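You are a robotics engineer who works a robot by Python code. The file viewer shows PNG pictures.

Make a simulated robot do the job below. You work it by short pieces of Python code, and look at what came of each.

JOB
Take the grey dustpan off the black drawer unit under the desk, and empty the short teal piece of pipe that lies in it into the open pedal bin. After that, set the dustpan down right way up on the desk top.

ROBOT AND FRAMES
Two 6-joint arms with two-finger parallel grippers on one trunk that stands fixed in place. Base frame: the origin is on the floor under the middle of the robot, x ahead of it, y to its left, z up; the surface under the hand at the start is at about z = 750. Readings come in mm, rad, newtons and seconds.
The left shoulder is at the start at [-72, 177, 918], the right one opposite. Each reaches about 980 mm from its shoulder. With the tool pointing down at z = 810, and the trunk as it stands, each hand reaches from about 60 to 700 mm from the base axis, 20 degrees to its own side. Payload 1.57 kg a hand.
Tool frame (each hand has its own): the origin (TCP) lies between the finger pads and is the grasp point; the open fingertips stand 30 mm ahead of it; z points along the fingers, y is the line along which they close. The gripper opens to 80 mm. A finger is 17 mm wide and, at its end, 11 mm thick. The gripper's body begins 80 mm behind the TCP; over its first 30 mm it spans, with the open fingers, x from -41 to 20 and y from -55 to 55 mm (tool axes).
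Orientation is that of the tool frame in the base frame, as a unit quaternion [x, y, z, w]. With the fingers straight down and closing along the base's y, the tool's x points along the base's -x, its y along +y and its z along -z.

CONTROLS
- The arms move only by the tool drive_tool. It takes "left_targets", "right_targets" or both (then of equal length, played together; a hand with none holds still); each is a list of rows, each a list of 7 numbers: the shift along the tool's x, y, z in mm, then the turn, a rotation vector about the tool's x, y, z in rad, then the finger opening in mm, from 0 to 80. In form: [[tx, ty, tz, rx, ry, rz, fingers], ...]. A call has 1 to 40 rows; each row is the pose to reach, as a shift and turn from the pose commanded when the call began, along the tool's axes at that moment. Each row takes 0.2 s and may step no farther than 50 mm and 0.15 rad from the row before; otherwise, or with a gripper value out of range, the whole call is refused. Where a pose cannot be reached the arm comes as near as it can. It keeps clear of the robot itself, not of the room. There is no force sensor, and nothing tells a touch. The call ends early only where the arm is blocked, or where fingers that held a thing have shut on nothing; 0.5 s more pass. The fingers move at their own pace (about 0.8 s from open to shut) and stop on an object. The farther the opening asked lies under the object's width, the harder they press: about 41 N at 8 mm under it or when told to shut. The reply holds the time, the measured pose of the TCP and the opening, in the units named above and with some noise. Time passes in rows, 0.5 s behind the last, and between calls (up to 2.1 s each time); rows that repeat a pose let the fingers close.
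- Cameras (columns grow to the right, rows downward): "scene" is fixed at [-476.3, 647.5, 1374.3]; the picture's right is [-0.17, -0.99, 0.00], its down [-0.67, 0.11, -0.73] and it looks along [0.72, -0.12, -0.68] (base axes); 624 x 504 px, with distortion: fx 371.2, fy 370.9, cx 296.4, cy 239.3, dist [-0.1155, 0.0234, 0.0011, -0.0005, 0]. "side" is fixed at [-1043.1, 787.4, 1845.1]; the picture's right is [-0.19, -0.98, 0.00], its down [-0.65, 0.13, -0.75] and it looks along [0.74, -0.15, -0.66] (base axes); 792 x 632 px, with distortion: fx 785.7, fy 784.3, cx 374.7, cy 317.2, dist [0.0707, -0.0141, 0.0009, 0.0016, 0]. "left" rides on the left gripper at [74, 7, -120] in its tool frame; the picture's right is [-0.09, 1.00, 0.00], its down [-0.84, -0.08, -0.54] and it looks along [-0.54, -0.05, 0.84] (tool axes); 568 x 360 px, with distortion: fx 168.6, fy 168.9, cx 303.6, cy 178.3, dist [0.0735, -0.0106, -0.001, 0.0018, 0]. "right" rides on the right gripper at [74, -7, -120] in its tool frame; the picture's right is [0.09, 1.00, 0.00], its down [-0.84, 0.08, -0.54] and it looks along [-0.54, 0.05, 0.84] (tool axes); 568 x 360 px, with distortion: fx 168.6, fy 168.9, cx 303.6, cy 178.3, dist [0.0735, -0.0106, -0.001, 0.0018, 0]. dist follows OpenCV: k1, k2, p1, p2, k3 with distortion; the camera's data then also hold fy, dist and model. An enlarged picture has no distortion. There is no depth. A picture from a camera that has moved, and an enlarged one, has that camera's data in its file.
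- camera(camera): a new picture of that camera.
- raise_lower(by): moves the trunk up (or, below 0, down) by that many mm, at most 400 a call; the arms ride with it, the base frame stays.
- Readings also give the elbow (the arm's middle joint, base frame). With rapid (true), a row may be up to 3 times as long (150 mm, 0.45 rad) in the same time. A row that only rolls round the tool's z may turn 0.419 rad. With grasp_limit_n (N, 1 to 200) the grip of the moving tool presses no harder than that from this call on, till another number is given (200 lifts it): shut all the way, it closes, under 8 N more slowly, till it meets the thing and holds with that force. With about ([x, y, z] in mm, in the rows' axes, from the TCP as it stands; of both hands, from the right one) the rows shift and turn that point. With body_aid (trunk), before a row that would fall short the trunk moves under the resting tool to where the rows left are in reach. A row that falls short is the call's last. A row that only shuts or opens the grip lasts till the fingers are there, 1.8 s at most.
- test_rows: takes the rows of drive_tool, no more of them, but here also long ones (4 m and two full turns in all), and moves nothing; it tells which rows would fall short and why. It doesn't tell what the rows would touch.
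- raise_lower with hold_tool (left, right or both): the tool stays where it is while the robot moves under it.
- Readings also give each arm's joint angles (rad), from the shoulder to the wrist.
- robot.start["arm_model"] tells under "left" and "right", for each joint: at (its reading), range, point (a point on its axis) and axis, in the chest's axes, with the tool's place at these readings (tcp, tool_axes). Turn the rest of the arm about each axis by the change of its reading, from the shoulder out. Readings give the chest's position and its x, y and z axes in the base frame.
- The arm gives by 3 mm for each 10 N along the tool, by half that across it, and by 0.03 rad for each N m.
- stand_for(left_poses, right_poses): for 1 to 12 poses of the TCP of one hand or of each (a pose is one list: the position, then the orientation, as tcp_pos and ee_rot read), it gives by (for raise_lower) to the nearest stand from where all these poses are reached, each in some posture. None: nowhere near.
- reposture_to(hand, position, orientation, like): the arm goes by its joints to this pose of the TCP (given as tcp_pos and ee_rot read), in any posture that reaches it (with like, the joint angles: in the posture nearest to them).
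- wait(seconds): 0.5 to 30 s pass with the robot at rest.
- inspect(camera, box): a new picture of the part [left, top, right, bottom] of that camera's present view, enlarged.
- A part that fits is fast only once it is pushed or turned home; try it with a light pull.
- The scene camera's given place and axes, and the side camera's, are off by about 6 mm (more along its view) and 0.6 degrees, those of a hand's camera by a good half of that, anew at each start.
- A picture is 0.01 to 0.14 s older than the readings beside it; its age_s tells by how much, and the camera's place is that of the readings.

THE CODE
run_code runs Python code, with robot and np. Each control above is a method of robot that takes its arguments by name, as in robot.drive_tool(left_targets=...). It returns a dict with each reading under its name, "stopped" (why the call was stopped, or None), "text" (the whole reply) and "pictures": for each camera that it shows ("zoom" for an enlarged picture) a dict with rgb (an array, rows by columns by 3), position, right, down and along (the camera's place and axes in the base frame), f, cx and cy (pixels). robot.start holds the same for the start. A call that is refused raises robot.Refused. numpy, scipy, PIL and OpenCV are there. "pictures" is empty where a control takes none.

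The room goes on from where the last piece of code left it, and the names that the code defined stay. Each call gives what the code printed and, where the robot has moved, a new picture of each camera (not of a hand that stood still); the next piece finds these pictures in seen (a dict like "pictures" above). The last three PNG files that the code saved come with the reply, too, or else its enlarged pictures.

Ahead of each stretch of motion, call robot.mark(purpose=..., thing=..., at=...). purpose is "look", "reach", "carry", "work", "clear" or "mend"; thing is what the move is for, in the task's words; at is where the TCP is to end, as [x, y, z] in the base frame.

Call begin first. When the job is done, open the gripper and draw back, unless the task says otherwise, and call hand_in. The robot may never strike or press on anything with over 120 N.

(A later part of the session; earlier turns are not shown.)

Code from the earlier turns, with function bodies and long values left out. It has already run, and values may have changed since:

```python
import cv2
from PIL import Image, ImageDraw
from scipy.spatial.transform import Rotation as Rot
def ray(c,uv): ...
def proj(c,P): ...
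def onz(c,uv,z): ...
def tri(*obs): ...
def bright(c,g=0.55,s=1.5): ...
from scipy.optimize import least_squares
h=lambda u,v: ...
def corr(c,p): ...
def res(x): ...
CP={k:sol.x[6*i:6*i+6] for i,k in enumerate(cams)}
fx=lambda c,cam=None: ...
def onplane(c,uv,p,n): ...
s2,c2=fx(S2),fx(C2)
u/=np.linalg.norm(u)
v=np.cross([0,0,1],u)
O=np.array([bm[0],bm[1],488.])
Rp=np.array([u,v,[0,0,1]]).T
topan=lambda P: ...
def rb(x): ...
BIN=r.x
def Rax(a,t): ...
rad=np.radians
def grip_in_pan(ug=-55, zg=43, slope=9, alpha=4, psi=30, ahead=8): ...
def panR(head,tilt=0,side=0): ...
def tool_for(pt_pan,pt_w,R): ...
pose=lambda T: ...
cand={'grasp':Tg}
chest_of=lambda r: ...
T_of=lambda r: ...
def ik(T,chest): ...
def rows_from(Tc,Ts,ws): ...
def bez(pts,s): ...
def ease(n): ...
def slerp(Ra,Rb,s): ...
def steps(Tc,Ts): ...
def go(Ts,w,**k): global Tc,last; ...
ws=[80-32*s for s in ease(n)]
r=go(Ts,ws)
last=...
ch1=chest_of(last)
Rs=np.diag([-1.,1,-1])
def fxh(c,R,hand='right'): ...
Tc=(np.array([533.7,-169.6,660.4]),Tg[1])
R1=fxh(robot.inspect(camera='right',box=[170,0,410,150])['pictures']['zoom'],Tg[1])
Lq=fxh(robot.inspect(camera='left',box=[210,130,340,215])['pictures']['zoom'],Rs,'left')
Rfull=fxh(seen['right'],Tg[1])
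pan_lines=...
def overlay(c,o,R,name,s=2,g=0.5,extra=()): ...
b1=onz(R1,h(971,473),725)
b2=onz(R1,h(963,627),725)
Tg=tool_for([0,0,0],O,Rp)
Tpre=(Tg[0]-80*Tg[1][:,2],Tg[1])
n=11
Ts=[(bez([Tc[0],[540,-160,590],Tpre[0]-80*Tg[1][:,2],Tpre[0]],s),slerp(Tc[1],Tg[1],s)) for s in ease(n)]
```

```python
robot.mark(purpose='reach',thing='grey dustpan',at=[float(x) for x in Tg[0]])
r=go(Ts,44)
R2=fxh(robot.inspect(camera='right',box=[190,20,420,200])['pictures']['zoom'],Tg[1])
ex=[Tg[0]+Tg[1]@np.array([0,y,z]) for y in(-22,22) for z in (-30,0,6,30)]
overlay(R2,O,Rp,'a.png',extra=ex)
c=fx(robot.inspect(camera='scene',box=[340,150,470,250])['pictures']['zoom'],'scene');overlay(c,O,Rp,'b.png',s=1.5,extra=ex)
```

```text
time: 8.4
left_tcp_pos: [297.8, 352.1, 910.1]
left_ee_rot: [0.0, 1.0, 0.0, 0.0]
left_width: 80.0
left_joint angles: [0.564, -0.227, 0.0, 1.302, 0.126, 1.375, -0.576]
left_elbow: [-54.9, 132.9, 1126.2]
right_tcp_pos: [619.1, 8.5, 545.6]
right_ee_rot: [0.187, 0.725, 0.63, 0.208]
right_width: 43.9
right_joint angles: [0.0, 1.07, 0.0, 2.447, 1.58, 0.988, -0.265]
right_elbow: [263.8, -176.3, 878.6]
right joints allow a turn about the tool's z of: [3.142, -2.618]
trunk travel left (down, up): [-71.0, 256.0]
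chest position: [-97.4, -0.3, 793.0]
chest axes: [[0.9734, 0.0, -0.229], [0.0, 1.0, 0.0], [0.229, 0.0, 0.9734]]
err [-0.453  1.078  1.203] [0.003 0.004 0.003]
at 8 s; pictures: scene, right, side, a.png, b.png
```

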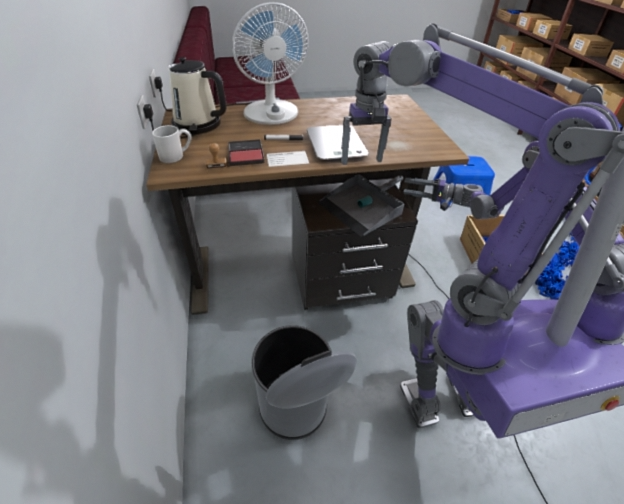

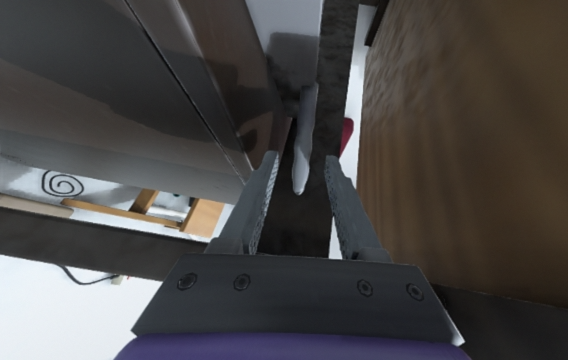

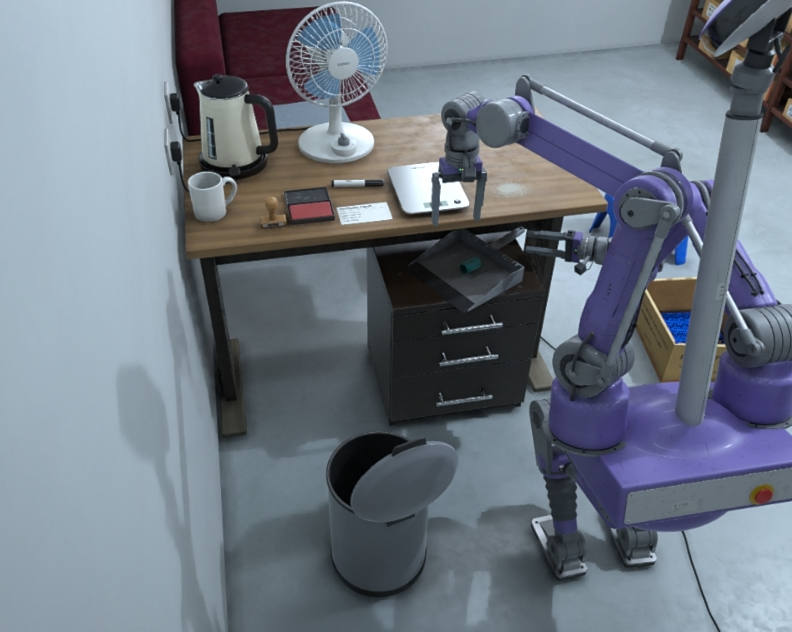

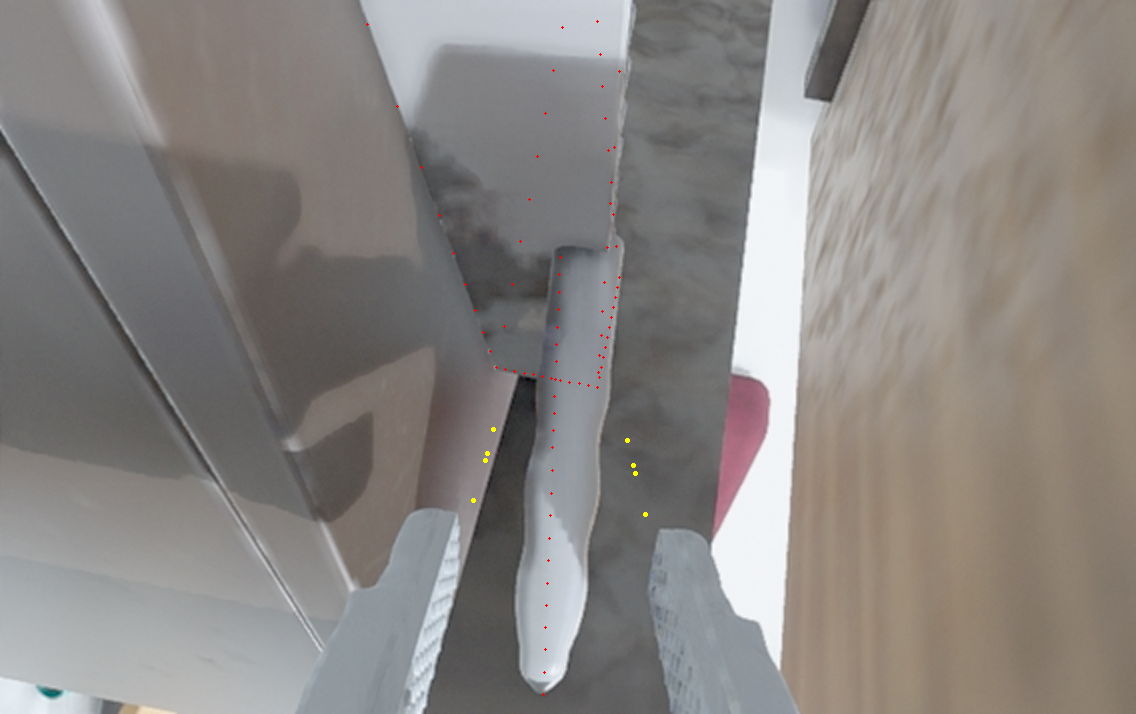

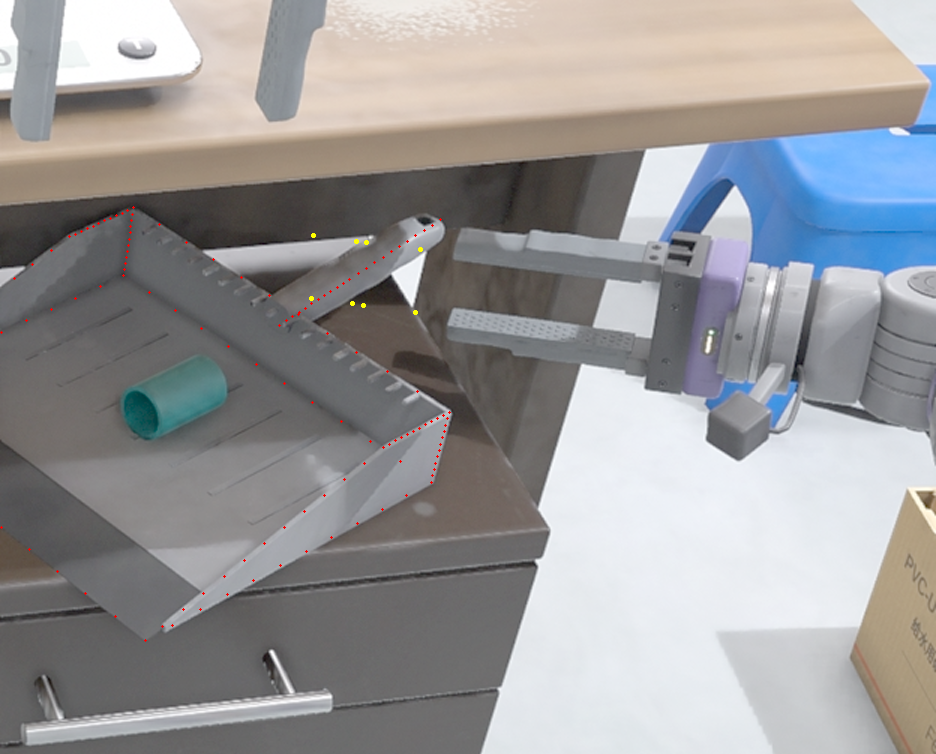

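```python
cs=[]
for a,b in(((552,252),(623,258)),((544,330),(615,336)),((536,400),(608,405)),((528,480),(600,485)),((516,600),(587,603))):
    pa,pb=topan(onplane(R2,h(*a),O,v)),topan(onplane(R2,h(*b),O,v));cs.append((pa+pb)/2);print((pa+pb)/2,np.linalg.norm(pa-pb))
cs=np.array(cs);k=np.polyfit(cs[:,0],cs[:,2],1);sl=-np.degrees(np.arctan(k[0]));zg=np.polyval(k,-46);print(sl,zg)
assert 42<zg<48 and 4<sl<9
pan_lines[-1]=[(0,0,k[1]),(-127,0,np.polyval(k,-127))]
gp,gR=grip_in_pan(ug=-46,zg=zg,slope=sl,alpha=4,psi=30,ahead=4);Tg=tool_for([0,0,0],O,Rp);print(Tg[0])
robot.mark(purpose='reach',thing='grey dustpan',at=[float(x) for x in Tg[0]])
Ts=[(Tc[0]+(Tg[0]-Tc[0])*s,slerp(Tc[1],Tg[1],s)) for s in ease(6)]
r=go(Ts+[Tg,Tg],[44]*7+[0])
R3=fxh(robot.inspect(camera='right',box=[170,30,430,260])['pictures']['zoom'],Tg[1])
overlay(R3,O,Rp,'a.png',s=1.5)
c=fx(robot.inspect(camera='scene',box=[320,150,450,250])['pictures']['zoom'],'scene');overlay(c,O,Rp,'b.png',s=1.5)
```

```text
[ 2.15  -0.    41.998] 21.00857270091811
[-20.457  -0.     44.136] 21.111895305564037
[-40.808   0.     45.949] 21.477659613813156
[-64.419   0.     48.243] 21.587811511654603
[-100.023   -0.      51.52 ] 21.42106862071562
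5.326983961203159 46.489327247371435
[658.308  86.343 534.916]
time: 10.9
left_tcp_pos: [297.7, 351.9, 910.1]
left_ee_rot: [0.0, 1.0, 0.0, 0.0]
left_width: 80.0
left_joint angles: [0.564, -0.227, 0.0, 1.302, 0.126, 1.375, -0.576]
left_elbow: [-54.9, 132.9, 1126.2]
right_tcp_pos: [658.9, 86.2, 536.3]
right_ee_rot: [0.191, 0.713, 0.642, 0.205]
right_width: 22.1
right_joint angles: [-0.122, 1.18, 0.0, 2.316, 1.618, 0.869, -0.272]
right_elbow: [268.0, -138.1, 840.8]
right joints allow a turn about the tool's z of: [3.142, -2.618]
trunk travel left (down, up): [-71.0, 256.0]
chest position: [-97.5, -0.3, 793.0]
chest axes: [[0.9735, 0.0, -0.2289], [0.0, 1.0, 0.0001], [0.2289, -0.0001, 0.9735]]
err [ 0.592 -0.143  1.384] [ 0.013 -0.01   0.002]
at 11 s; pictures: scene, right, side, a.png, b.png
```

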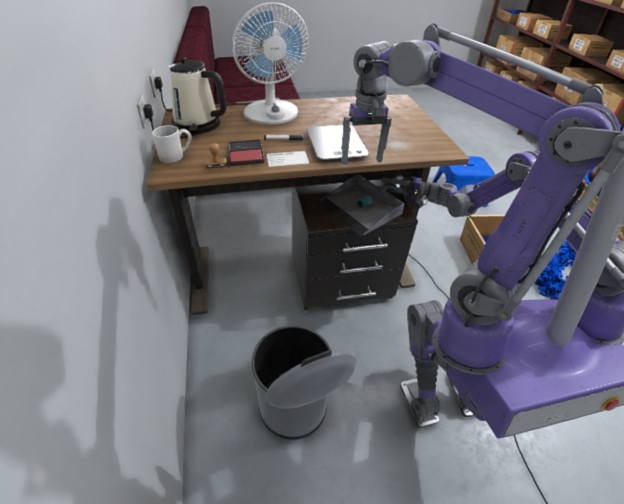

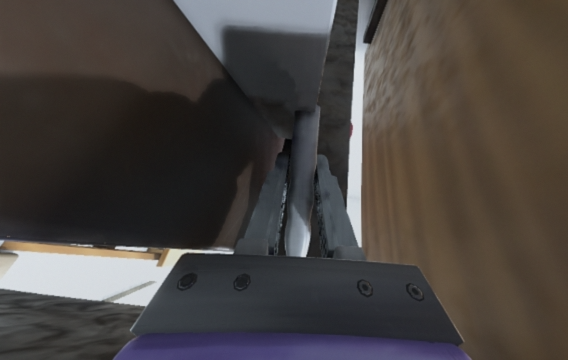

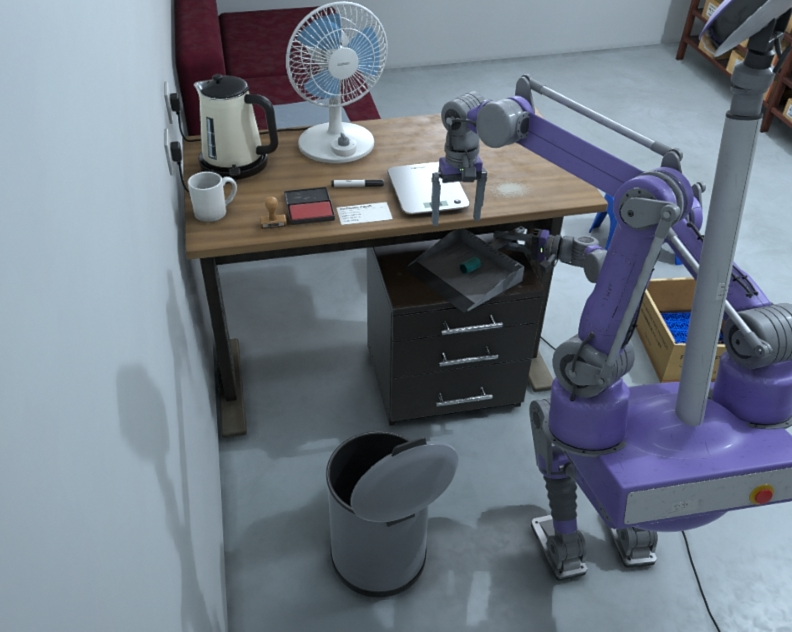

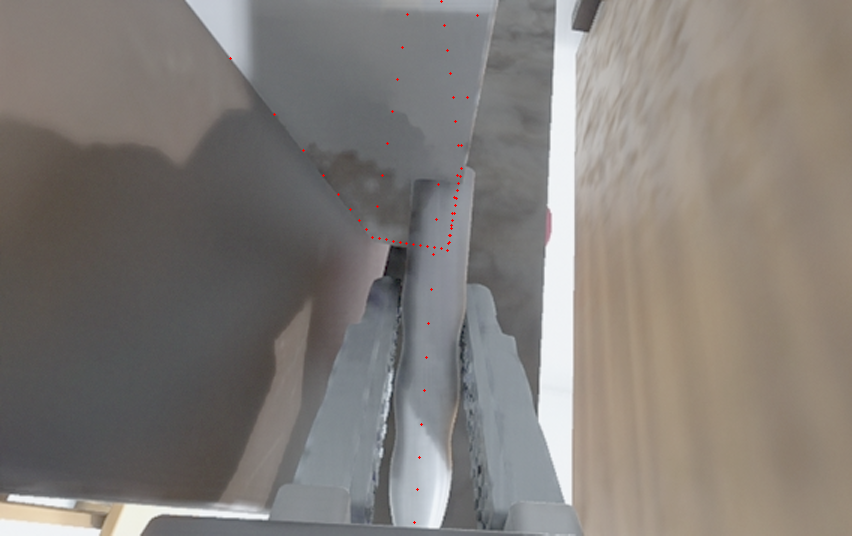

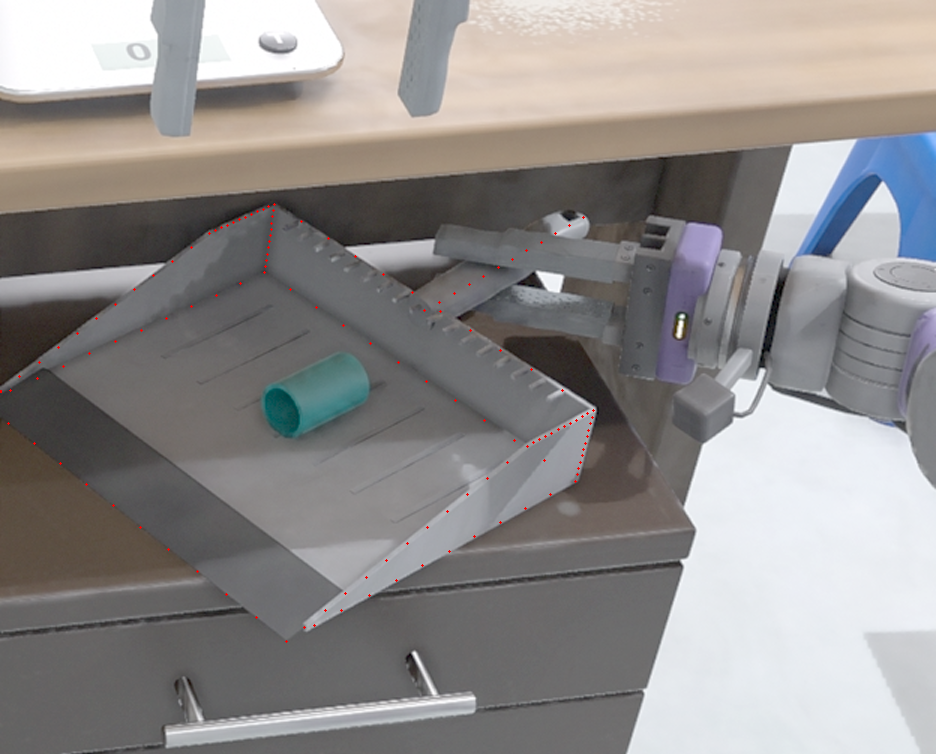

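```python
H0=np.degrees(np.arctan2(u[1],u[0]))
def pan_of(T):R=T[1]@gR.T;return T[0]-R@gp,R
pend=Tg[0]+[-35,10,45]
Ts=[(bez([Tg[0],Tg[0]+[0,0,35],pend],s),panR(H0,-5*s,3*min(1,2*s))@gR) for s in ease(7)]
robot.mark(purpose='carry',thing='grey dustpan',at=[float(x) for x in pend])
r=go(Ts,0)
def show(box_c,box_s,T=None):
    global cz,sz
    o,R=pan_of(T or T_of(last))
    cz=fx(robot.inspect(camera='scene',box=box_c)['pictures']['zoom'],'scene');overlay(cz,o,R,'b.png',s=2,g=.6)
    sz=fx(robot.inspect(camera='side',box=box_s)['pictures']['zoom'],'side');overlay(sz,o,R,'c.png',s=1,g=.6)
show([310,150,440,250],[390,190,560,325])
R4=fxh(robot.inspect(camera='right',box=[170,0,430,260])['pictures']['zoom'],Tc[1]);overlay(R4,*pan_of(T_of(last)),'a.png',s=2)
```

```text
time: 12.8
left_tcp_pos: [298.0, 352.0, 910.0]
left_ee_rot: [0.0, 1.0, 0.0, 0.0]
left_width: 80.0
left_joint angles: [0.564, -0.227, 0.0, 1.302, 0.126, 1.375, -0.576]
left_elbow: [-54.9, 132.9, 1126.2]
right_tcp_pos: [623.4, 96.2, 580.7]
right_ee_rot: [0.202, 0.684, 0.673, 0.196]
right_width: 21.7
right_joint angles: [-0.145, 1.051, 0.0, 2.407, 1.71, 0.867, -0.284]
right_elbow: [258.1, -134.9, 882.4]
right joints allow a turn about the tool's z of: [3.142, -2.618]
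trunk travel left (down, up): [-71.0, 256.0]
chest position: [-97.2, -0.3, 793.0]
chest axes: [[0.9734, 0.0, -0.2292], [0.0, 1.0, -0.0001], [0.2292, 0.0001, 0.9734]]
err [ 0.092 -0.143  0.784] [ 0.001 -0.001  0.001]
at 13 s; pictures: scene, right, side, b.png, c.png, a.png
```

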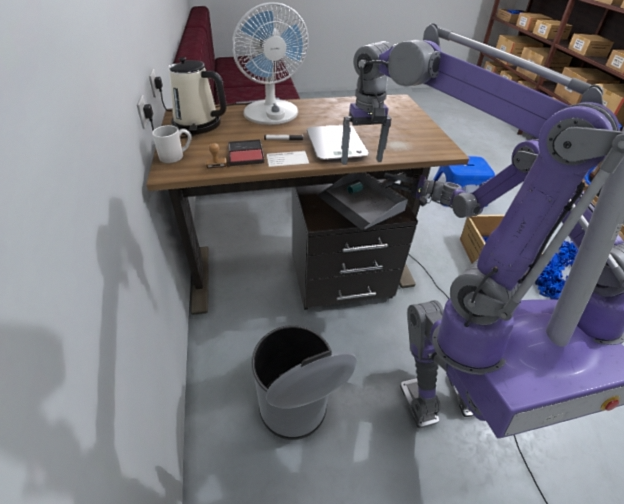

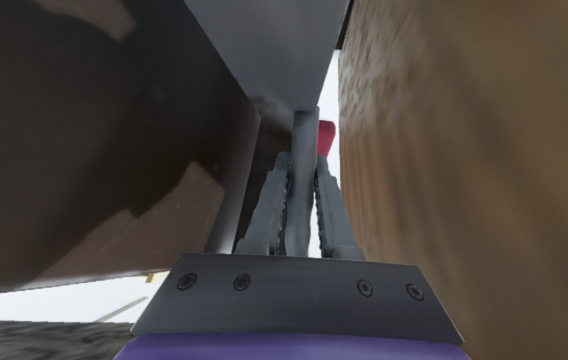

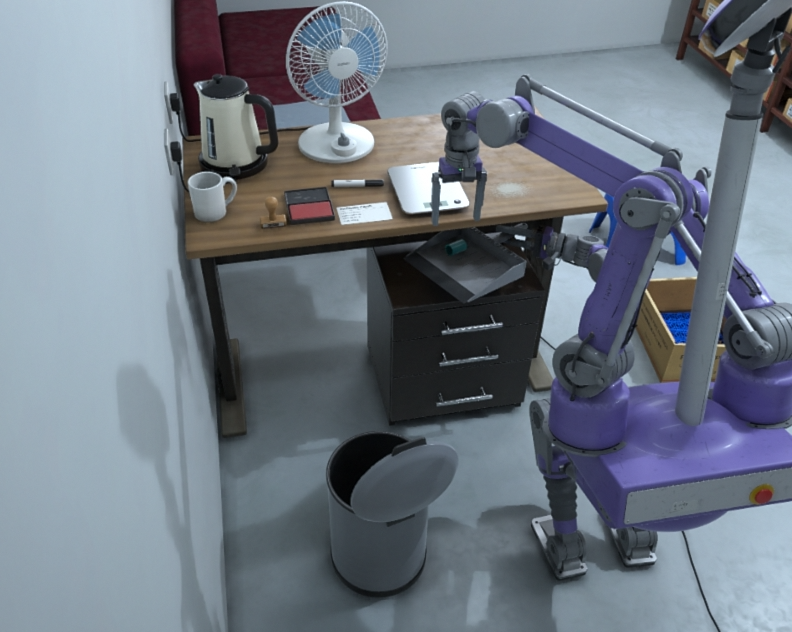

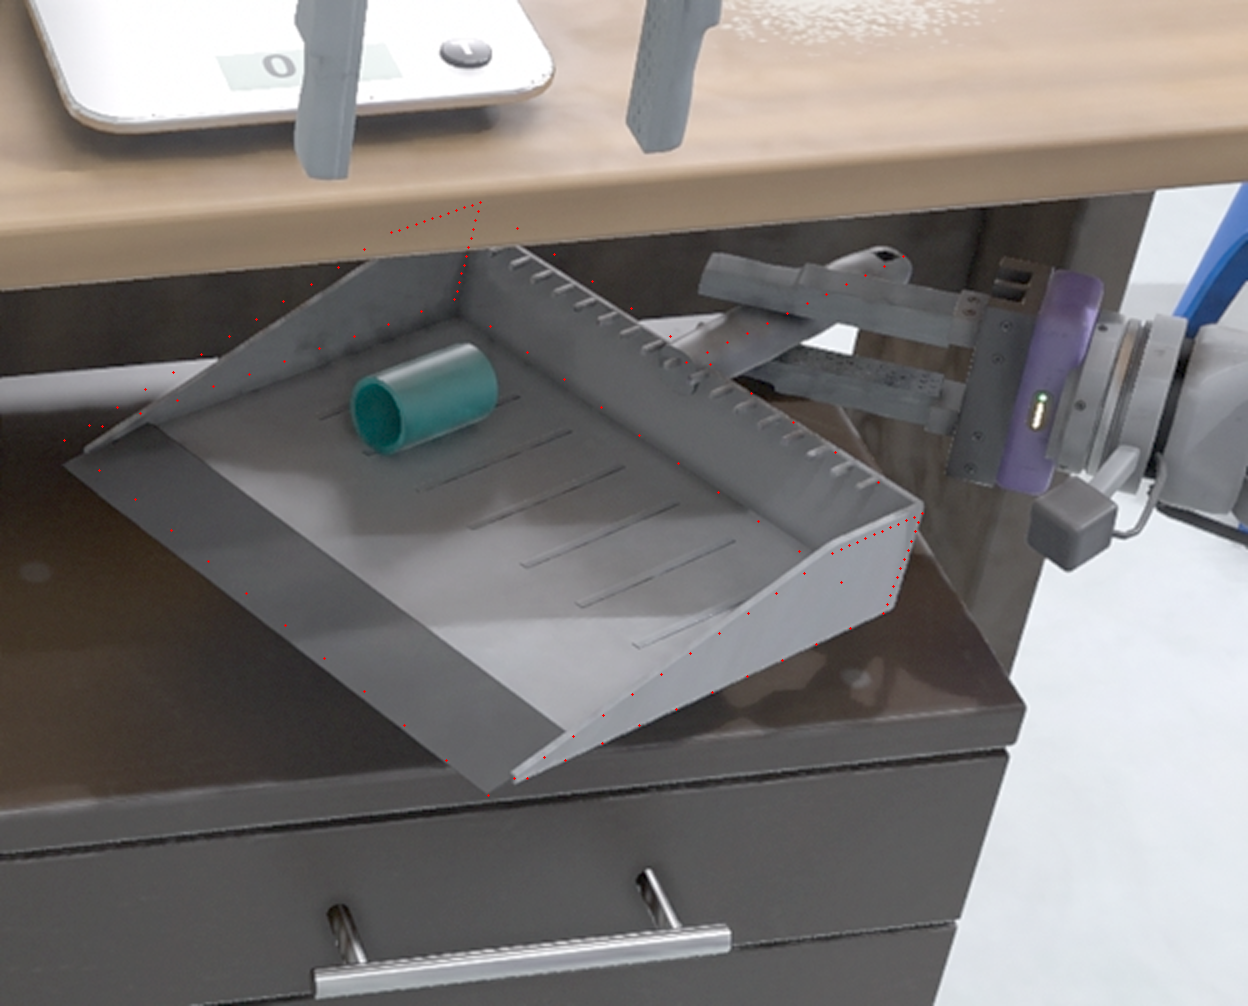

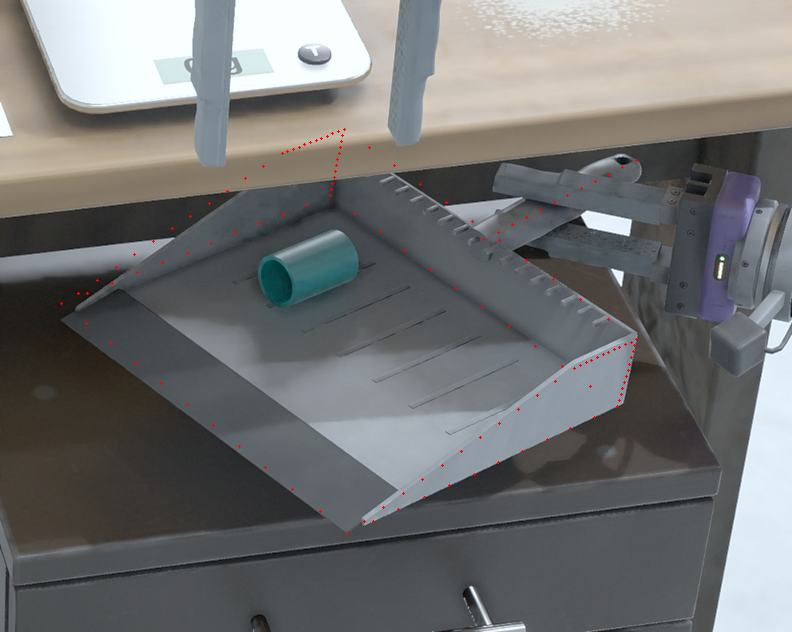

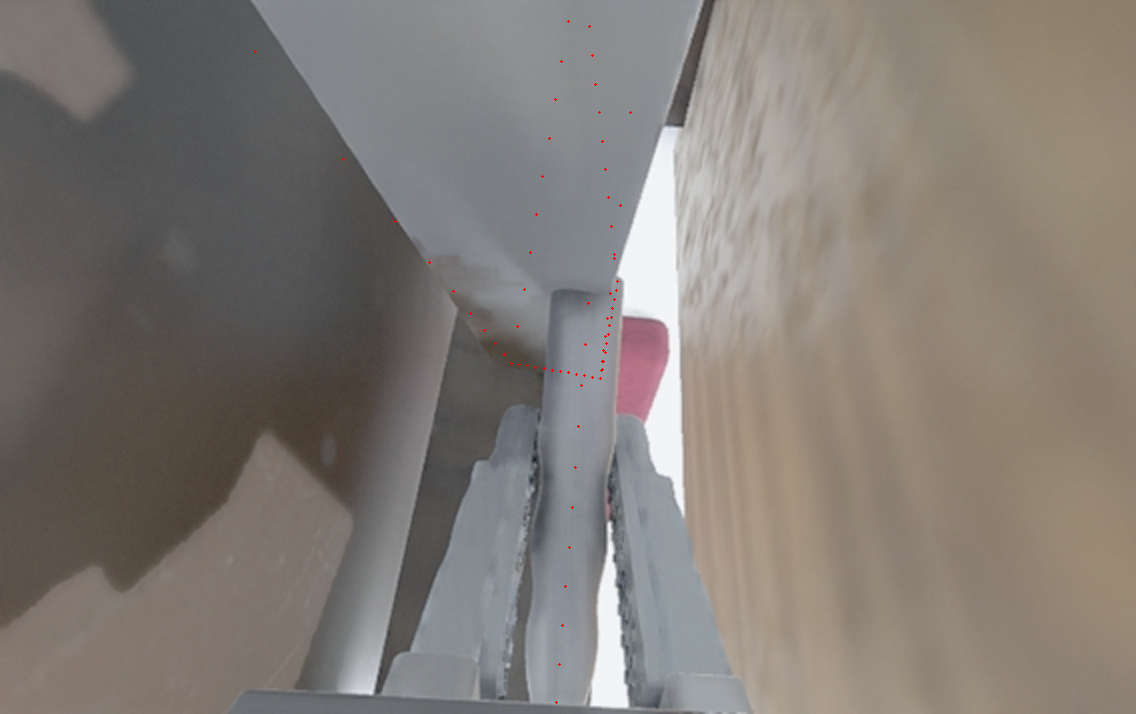

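```python
PP={'lipN':(215,121.2,0.3),'lipF':(215,-121.2,0.3),'btN':(-.3,121.7,48.3),'btF':(-.3,-121.7,48.3),'bbN':(0,121.7,0.5),'tipN':(202.6,121,2.2),'tipF':(202.6,-121,2.2),'rubN':(172,116,7),'rubF':(172,-119,7),'inF':(2,-119,3)}
def fitpan(ob,T):
    o0,R0=pan_of(T);gc=np.array([-46,0,46.5]);g0=o0+R0@gc
    def f(x):
        R=R0@Rot.from_rotvec(x[3:]).as_matrix();o=g0+x[:3]-R@gc;return o,R
    def rs(x):
        o,R=f(x);return np.concatenate([proj(c,o+R@np.array(PP[n]))[0]-uv for c,n,uv in ob]+[x[:3]/1.0])
    s=least_squares(rs,np.zeros(6),x_scale=[1,1,1,.01,.01,.01]);o,R=f(s.x)
    print('shift',s.x[:3],'turn deg',np.degrees(s.x[3:]),'max res',np.abs(s.fun).max(),'head,tilt,-side',Rot.from_matrix(R).as_euler('ZYX',degrees=True));return o,R
Tm=T_of(last)
o,R=fitpan([(cz,'lipN',h(486,793)),(cz,'lipF',h(64,465)),(cz,'btN',h(922,503)),(cz,'bbN',h(892,608)),(cz,'tipN',h(514,775)),(cz,'inF',h(460,316)),(sz,'lipN',(346,532)),(sz,'lipF',(61,319)),(sz,'btN',(636,334)),(sz,'bbN',(624,404))],Tm)
gp0,gR0=gp.copy(),gR.copy()
gp=R.T@(Tm[0]-o);gR=R.T@Tm[1];print(gp,gR)
def pipe_at(c,o,R):
    hsv=cv2.cvtColor(c['rgb'],cv2.COLOR_RGB2HSV);m=((hsv[...,0]>78)&(hsv[...,0]<98)&(hsv[...,1]>110)&(hsv[...,2]>15)).astype(np.uint8)
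    n,lab,st,ce=cv2.connectedComponentsWithStats(cv2.morphologyEx(m,cv2.MORPH_OPEN,np.ones((3,3))))
    if n<2:return None
    i=1+np.argmax(st[1:,4]);uv=(st[i,0]+st[i,2]/2,st[i,1]+st[i,3]/2);P=onplane(c,uv,o+18*R[:,2],R[:,2]);return (P-o)@R,P,st[i,4]
print(pipe_at(cz,o,R))
show([310,150,440,250],[390,190,560,325]);print(pipe_at(cz,o,R))
```

```text
shift [-0.846  0.277 -1.165] turn deg [ 3.291  0.92  -0.79 ] max res 1.7788123100865505 head,tilt,-side [116.779  -4.11    0.311]
[-48.565   2.822  47.895] [[ 0.859  0.077  0.505]
 [ 0.508 -0.011 -0.862]
 [-0.061  0.997 -0.049]]
(array([ 83.635, -56.766,  18.   ]), array([616.068, 242.625, 560.033]), np.int32(2037))
(array([ 82.774, -57.103,  18.   ]), array([616.755, 242.011, 559.97 ]), np.int32(2040))
at 13 s; pictures: b.png, c.png
```

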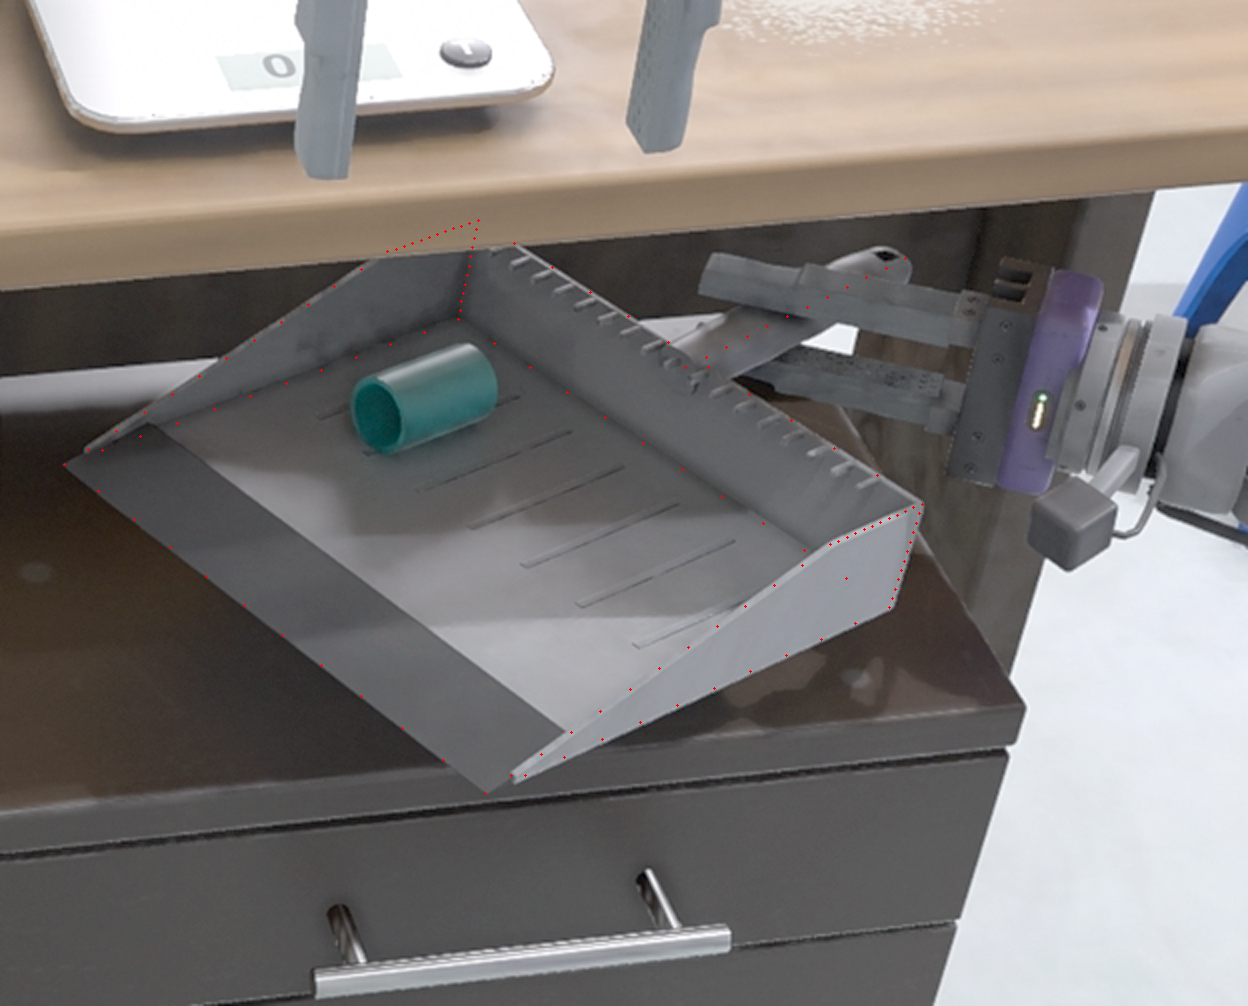

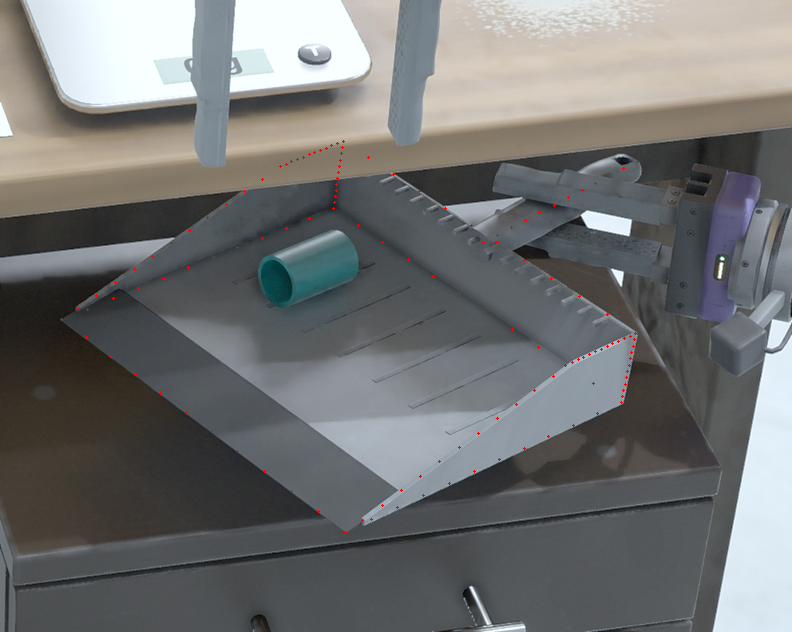

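```python
HP=145
def pourT(tilt,z,back=30,side=5,vv=104,hd=None):
    hd=hd or HP
    return tool_for([215,vv,0],[BIN[0]-back*np.cos(rad(hd)),BIN[1]-back*np.sin(rad(hd)),z],panR(hd,tilt,side))
panpts=np.array([(a,b,0) for a in np.linspace(0,215,12) for b in np.linspace(-121,121,13)]+[(a,b,48) for a in(0,51) for b in(-121,0,121)]+[(a,b,z) for a in(-60,-127) for b in(-12,12) for z in(36,64)],float)
toolpts=np.array([(x,y,z) for x in(-41,20) for y in(-43,43) for z in(-80,-110)]+[(x,y,z) for x in(-42,42) for y in(-48,48) for z in(-160,-260)]+[(95,y,z) for y in(-25,12) for z in(-105,-150)]+[(0,y,30) for y in(-35,35)],float)
def dbox(P,lo,hi):return np.linalg.norm(np.maximum(0,np.maximum(np.array(lo)-P,P-np.array(hi))),axis=1).min()
ln=np.array([np.cos(rad(13)),np.sin(rad(13)),0]);lt=np.cross([0,0,1],ln);lc=np.array([BIN[0],BIN[1],475])-120*ln
def clear(T):
    o,R=pan_of(T);P=np.vstack([panpts@R.T+o,toolpts@T[1].T+T[0]])
    rr=np.hypot(P[:,0]-BIN[0],P[:,1]-BIN[1]);Q=P-lc
    return dict(drawer=round(dbox(P,[482,26,0],[800,445,488])),desk=round(dbox(P,[482,-99,725],[1030,940,750])),bin=round(np.hypot(np.maximum(0,rr-126),np.maximum(0,P[:,2]-343)).min()),
      lid=round(np.hypot(Q@ln,np.maximum(0,np.hypot(Q@lt,Q[:,2])-135)).min()),lhand=round(dbox(P,[200,295,878],[345,410,1200])),scale=round(dbox(P,[510,243,750],[730,418,770])))
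Te=pourT(-4,405)
n=22
Ts=[(bez([Tc[0],[470,170,590],[Te[0][0]+15,Te[0][1]-40,600],Te[0]],s),panR(116.8+(HP-116.8)*s,-4.1-2*np.sin(np.pi*s),-.3+5.3*s)@gR) for s in ease(n)]
print(steps(Tc,Ts))
for T in Ts[1::2]:print(T[0],ik(T,ch1)[0],clear(T))
Tp=[pourT(-4+49*s,405-35*min(1,2*s)) for s in np.linspace(0,1,8)[1:]]
for T in Tp:print(T[0],ik(T,ch1)[0],clear(T))
print(robot.test_rows(right_targets=rows_from(Tc,Ts+Tp,0))['text'])
```

```text
(np.float64(39.01348708708496), 0.03495503402002311)
[614.089 101.047 580.527] [-0.152  1.045  2.43   1.712  0.872 -0.283] {'drawer': 48, 'desk': 94, 'bin': 356, 'lid': 415, 'lhand': 328, 'scale': 162}
[588.269 117.235 582.232] [-0.179  1.023  2.486  1.714  0.875 -0.285] {'drawer': 50, 'desk': 94, 'bin': 335, 'lid': 383, 'lhand': 323, 'scale': 159}
[550.821 149.184 584.271] [-0.235  1.003  2.556  1.719  0.867 -0.29 ] {'drawer': 52, 'desk': 94, 'bin': 303, 'lid': 334, 'lhand': 316, 'scale': 147}
[508.436 198.931 584.569] [-0.326  1.003  2.616  1.726  0.836 -0.302] {'drawer': 45, 'desk': 96, 'bin': 265, 'lid': 276, 'lhand': 298, 'scale': 131}
[467.731 262.604 579.679] [-0.442  1.037  2.642  1.733  0.789 -0.319] {'drawer': 46, 'desk': 106, 'bin': 228, 'lid': 219, 'lhand': 287, 'scale': 138}
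[433.687 330.342 566.014] [-0.555  1.112  2.627  1.734  0.747 -0.336] {'drawer': 41, 'desk': 124, 'bin': 198, 'lid': 178, 'lhand': 279, 'scale': 157}
[408.782 390.17  542.038] [-0.64   1.223  2.58   1.727  0.728 -0.348] {'drawer': 36, 'desk': 153, 'bin': 166, 'lid': 156, 'lhand': 298, 'scale': 187}
[392.981 433.448 510.223] [-0.688  1.355  2.518  1.712  0.737 -0.353] {'drawer': 20, 'desk': 187, 'bin': 128, 'lid': 142, 'lhand': 330, 'scale': 220}
[384.46  458.358 477.318] [-0.707  1.485  2.457  1.697  0.762 -0.353] {'drawer': 26, 'desk': 219, 'bin': 91, 'lid': 133, 'lhand': 363, 'scale': 252}
[380.726 469.171 452.343] [-0.711  1.585  2.409  1.686  0.786 -0.353] {'drawer': 29, 'desk': 243, 'bin': 64, 'lid': 129, 'lhand': 389, 'scale': 276}
[379.74  471.872 443.008] [-0.71   1.623  2.389  1.683  0.797 -0.352] {'drawer': 29, 'desk': 252, 'bin': 54, 'lid': 127, 'lhand': 398, 'scale': 285}
[374.316 475.669 465.248] [-0.727  1.505  2.42   1.597  0.766 -0.399] {'drawer': 34, 'desk': 223, 'bin': 51, 'lid': 128, 'lhand': 363, 'scale': 258}
[365.714 481.692 486.44 ] [-0.752  1.402  2.436  1.509  0.724 -0.439] {'drawer': 43, 'desk': 198, 'bin': 41, 'lid': 128, 'lhand': 327, 'scale': 235}
[354.063 489.851 506.12 ] [-0.786  1.311  2.443  1.412  0.672 -0.469] {'drawer': 64, 'desk': 182, 'bin': 31, 'lid': 128, 'lhand': 286, 'scale': 219}
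[339.535 500.023 528.846] [-0.829  1.219  2.44   1.302  0.61  -0.48 ] {'drawer': 98, 'desk': 170, 'bin': 26, 'lid': 128, 'lhand': 244, 'scale': 213}
[322.348 512.058 554.203] [-0.881  1.129  2.424  1.168  0.541 -0.464] {'drawer': 134, 'desk': 156, 'bin': 26, 'lid': 128, 'lhand': 202, 'scale': 206}
[302.757 525.775 576.814] [-0.941  1.056  2.4    0.995  0.471 -0.404] {'drawer': 170, 'desk': 156, 'bin': 26, 'lid': 128, 'lhand': 165, 'scale': 211}
[281.056 540.971 596.342] [-1.006  1.     2.37   0.763  0.408 -0.282] {'drawer': 208, 'desk': 162, 'bin': 26, 'lid': 128, 'lhand': 134, 'scale': 221}
right hand would fall short: row 18, 19, 20, 21, 22, 23 (row 18: joint 2 at its end (1 is at the shoulder); short by 5.0 mm and 0.0 rad; another posture of the arm reaches the last pose; with body_aid the robot looks for a place from which the rows are in reach)
at 13 s; pictures: scene, side
```

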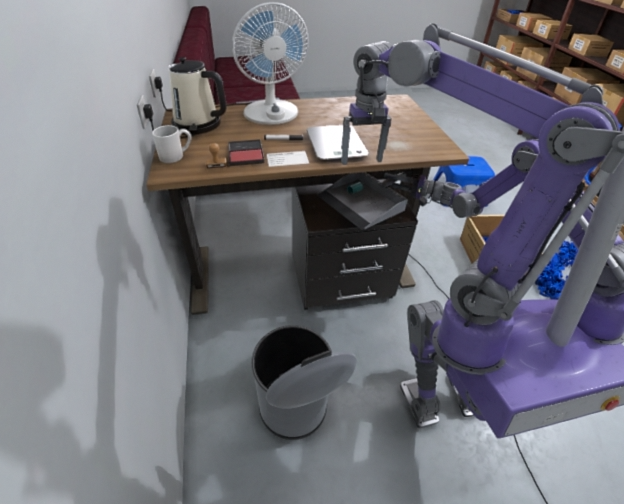

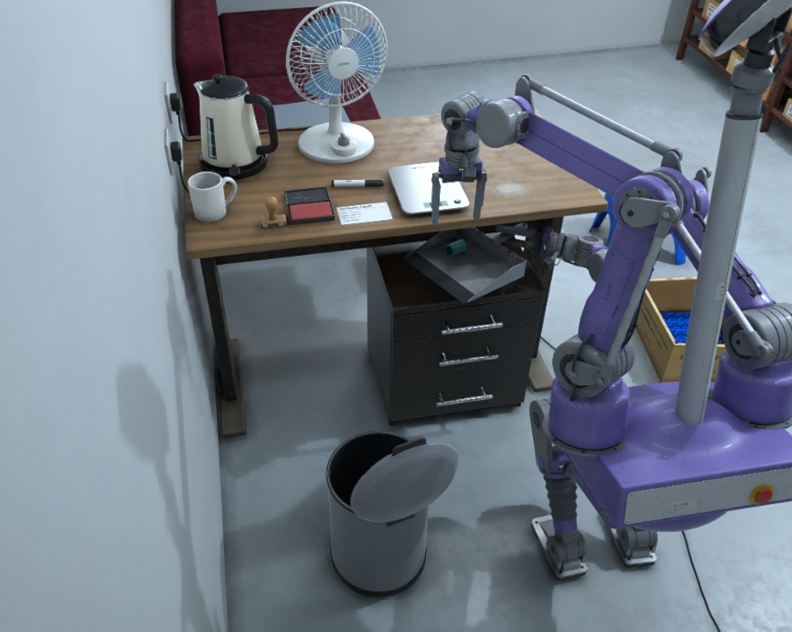

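```python
HP=142
Te=pourT(-4,475)
n=22
Ts=[(bez([Tc[0],[460,160,590],[Te[0][0]+5,Te[0][1]-90,580],Te[0]],s),panR(116.8+(HP-116.8)*s,-4.1-2*np.sin(np.pi*s),-.3+5.3*s)@gR) for s in ease(n)]
cl=[clear(T) for T in Ts];mn={k:min(c[k] for c in cl) for k in cl[0]};print(mn,steps(Tc,Ts))
t=robot.test_rows(right_targets=rows_from(Tc,Ts,0))['text'];print(t)
if 'every row' in t and min(mn.values())>30:
    robot.mark(purpose='carry',thing='grey dustpan with the teal piece of pipe, to the pedal bin',at=[float(x) for x in Te[0]])
    r=go(Ts,0)
    show([220,215,400,400],[290,290,500,520]);print(pipe_at(cz,*pan_of(T_of(last))))
```

```text
{'drawer': 38, 'desk': 94, 'bin': 124, 'lid': 126, 'lhand': 278, 'scale': 134} (np.float64(35.50980749802046), 0.03130422935868084)
every row is in reach
time: 17.3
left_tcp_pos: [297.9, 352.1, 909.9]
left_ee_rot: [0.0, 1.0, 0.0, 0.0]
left_width: 80.0
left_joint angles: [0.564, -0.227, 0.0, 1.302, 0.126, 1.375, -0.576]
left_elbow: [-54.9, 132.9, 1126.2]
right_tcp_pos: [377.2, 455.9, 513.3]
right_ee_rot: [0.033, 0.683, 0.727, 0.063]
right_width: 21.7
right_joint angles: [-0.723, 1.368, 0.0, 2.496, 1.71, 0.737, -0.372]
right_elbow: [195.7, 47.1, 792.0]
right joints allow a turn about the tool's z of: [3.316, -2.618]
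trunk travel left (down, up): [-71.0, 256.0]
chest position: [-97.3, -0.2, 793.0]
chest axes: [[0.9734, 0.0, -0.2291], [0.0, 1.0, -0.0001], [0.2291, 0.0001, 0.9734]]
err [ 2.639 -0.469  0.292] [0.003 0.005 0.002]
(array([ 71.845, 105.833,  18.   ]), array([218.67 , 452.589, 483.961]), np.int32(1086))
at 17 s; pictures: scene, right, side, b.png, c.png
```

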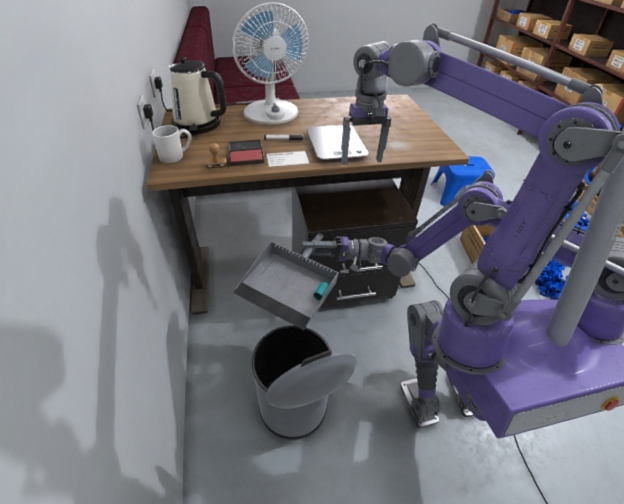

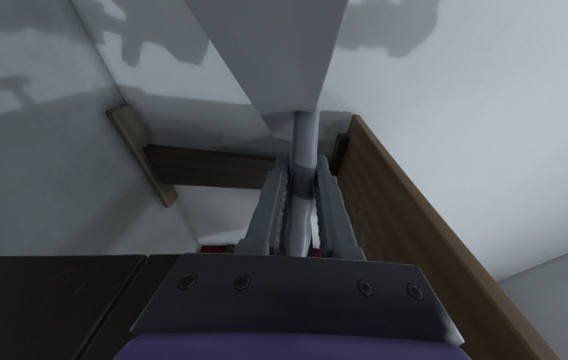

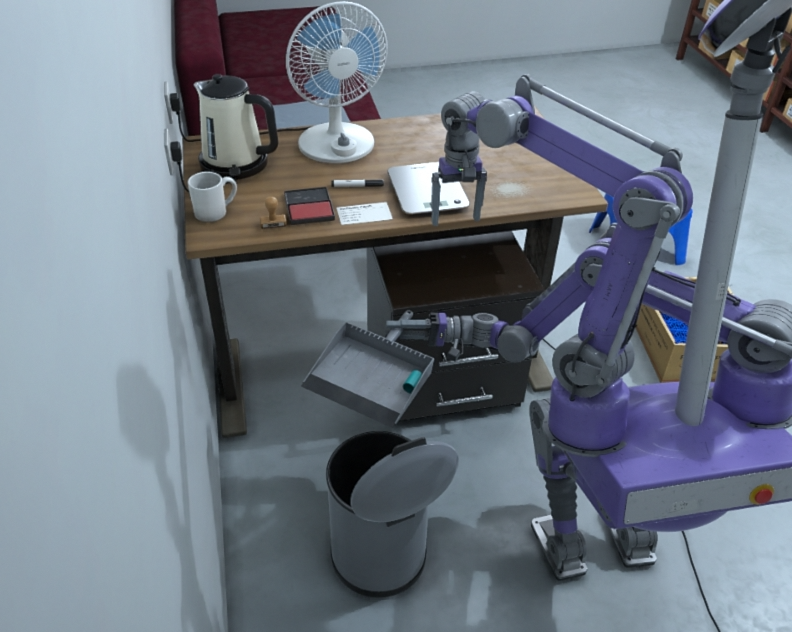

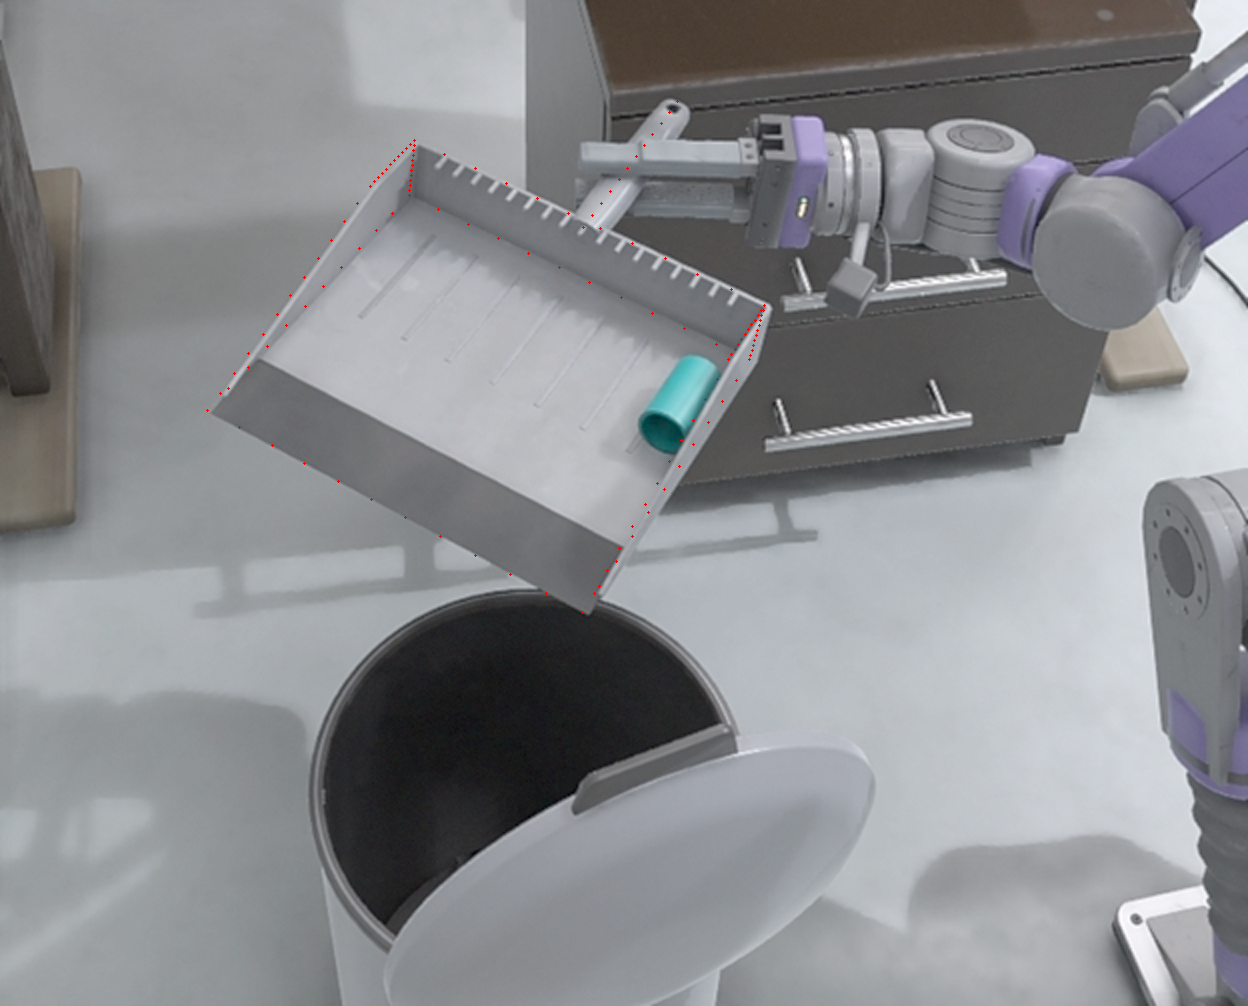

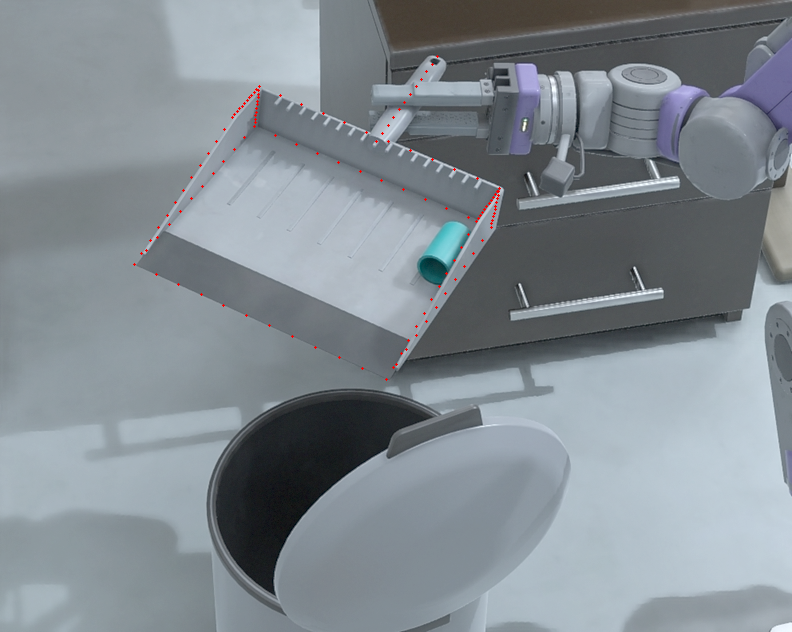

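```python
def lipz(t):
    x=min(1,(t+4)/46);return 366+(475-366)*(1-x)**2
tl=[-4+50*s for s in ease(18)]
Ts=[pourT(t,lipz(t),back=30+10*(t+4)/50) for t in tl]
for t,T in list(zip(tl,Ts))[1::2]:print(round(t),round(lipz(t)),T[0],ik(T,ch1)[0],clear(T))
t=robot.test_rows(right_targets=rows_from(Tc,Ts,0))['text'];print(t)
if 'every row' in t:
    robot.mark(purpose='work',thing='empty the short teal piece of pipe into the pedal bin',at=[float(x) for x in Ts[-1][0]])
    r=go(Ts,0)
    show([220,215,400,400],[290,290,500,520]);print(pipe_at(cz,*pan_of(T_of(last))))
```

```text
-2 468 [373.938 456.856 512.989] [-0.728  1.359  2.5    1.688  0.726 -0.385] {'drawer': 39, 'desk': 189, 'bin': 119, 'lid': 126, 'lhand': 325, 'scale': 224}
2 449 [371.336 458.889 514.049] [-0.735  1.333  2.501  1.632  0.71  -0.408] {'drawer': 43, 'desk': 185, 'bin': 105, 'lid': 126, 'lhand': 315, 'scale': 221}
8 424 [365.064 463.789 518.678] [-0.752  1.286  2.501  1.544  0.676 -0.441] {'drawer': 55, 'desk': 179, 'bin': 79, 'lid': 127, 'lhand': 297, 'scale': 216}
17 399 [353.728 472.646 528.795] [-0.786  1.221  2.498  1.427  0.621 -0.468] {'drawer': 78, 'desk': 170, 'bin': 55, 'lid': 129, 'lhand': 269, 'scale': 206}
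25 380 [337.532 485.299 544.195] [-0.836  1.145  2.487  1.278  0.548 -0.469] {'drawer': 110, 'desk': 157, 'bin': 36, 'lid': 130, 'lhand': 229, 'scale': 198}
33 370 [318.782 499.949 562.334] [-0.896  1.074  2.466  1.097  0.471 -0.423] {'drawer': 148, 'desk': 153, 'bin': 25, 'lid': 131, 'lhand': 189, 'scale': 199}
40 366 [301.25  513.646 579.334] [-0.953  1.019  2.44   0.897  0.41  -0.329] {'drawer': 179, 'desk': 157, 'bin': 22, 'lid': 132, 'lhand': 158, 'scale': 206}
44 366 [288.847 523.337 591.036] [-0.993  0.987  2.418  0.73   0.376 -0.23 ] {'drawer': 200, 'desk': 159, 'bin': 22, 'lid': 132, 'lhand': 140, 'scale': 211}
46 366 [284.378 526.828 594.863] [-1.008  0.977  2.41   0.665  0.365 -0.188] {'drawer': 206, 'desk': 161, 'bin': 22, 'lid': 133, 'lhand': 134, 'scale': 215}
every row is in reach
time: 21.3
left_tcp_pos: [297.9, 352.2, 909.9]
left_ee_rot: [0.0, 1.0, 0.0, 0.0]
left_width: 80.0
left_joint angles: [0.564, -0.227, 0.0, 1.302, 0.126, 1.375, -0.576]
left_elbow: [-54.9, 132.9, 1126.2]
right_tcp_pos: [285.2, 528.6, 594.7]
right_ee_rot: [-0.23, 0.787, 0.491, 0.294]
right_width: 21.7
right_joint angles: [-1.007, 0.981, 0.0, 2.407, 0.67, 0.367, -0.19]
right_elbow: [123.5, 62.8, 936.1]
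right joints allow a turn about the tool's z of: [3.142, -2.793]
trunk travel left (down, up): [-71.0, 256.0]
chest position: [-97.3, -0.2, 793.0]
chest axes: [[0.9734, 0.0, -0.2291], [0.0, 1.0, -0.0002], [0.2291, 0.0002, 0.9734]]
err [ 0.822  1.772 -0.163] [0.001 0.003 0.002]
(array([150.518, 105.772,  18.   ]), array([136.121, 517.816, 425.036]), np.int32(1395))
at 21 s; pictures: scene, right, side, b.png, c.png
```

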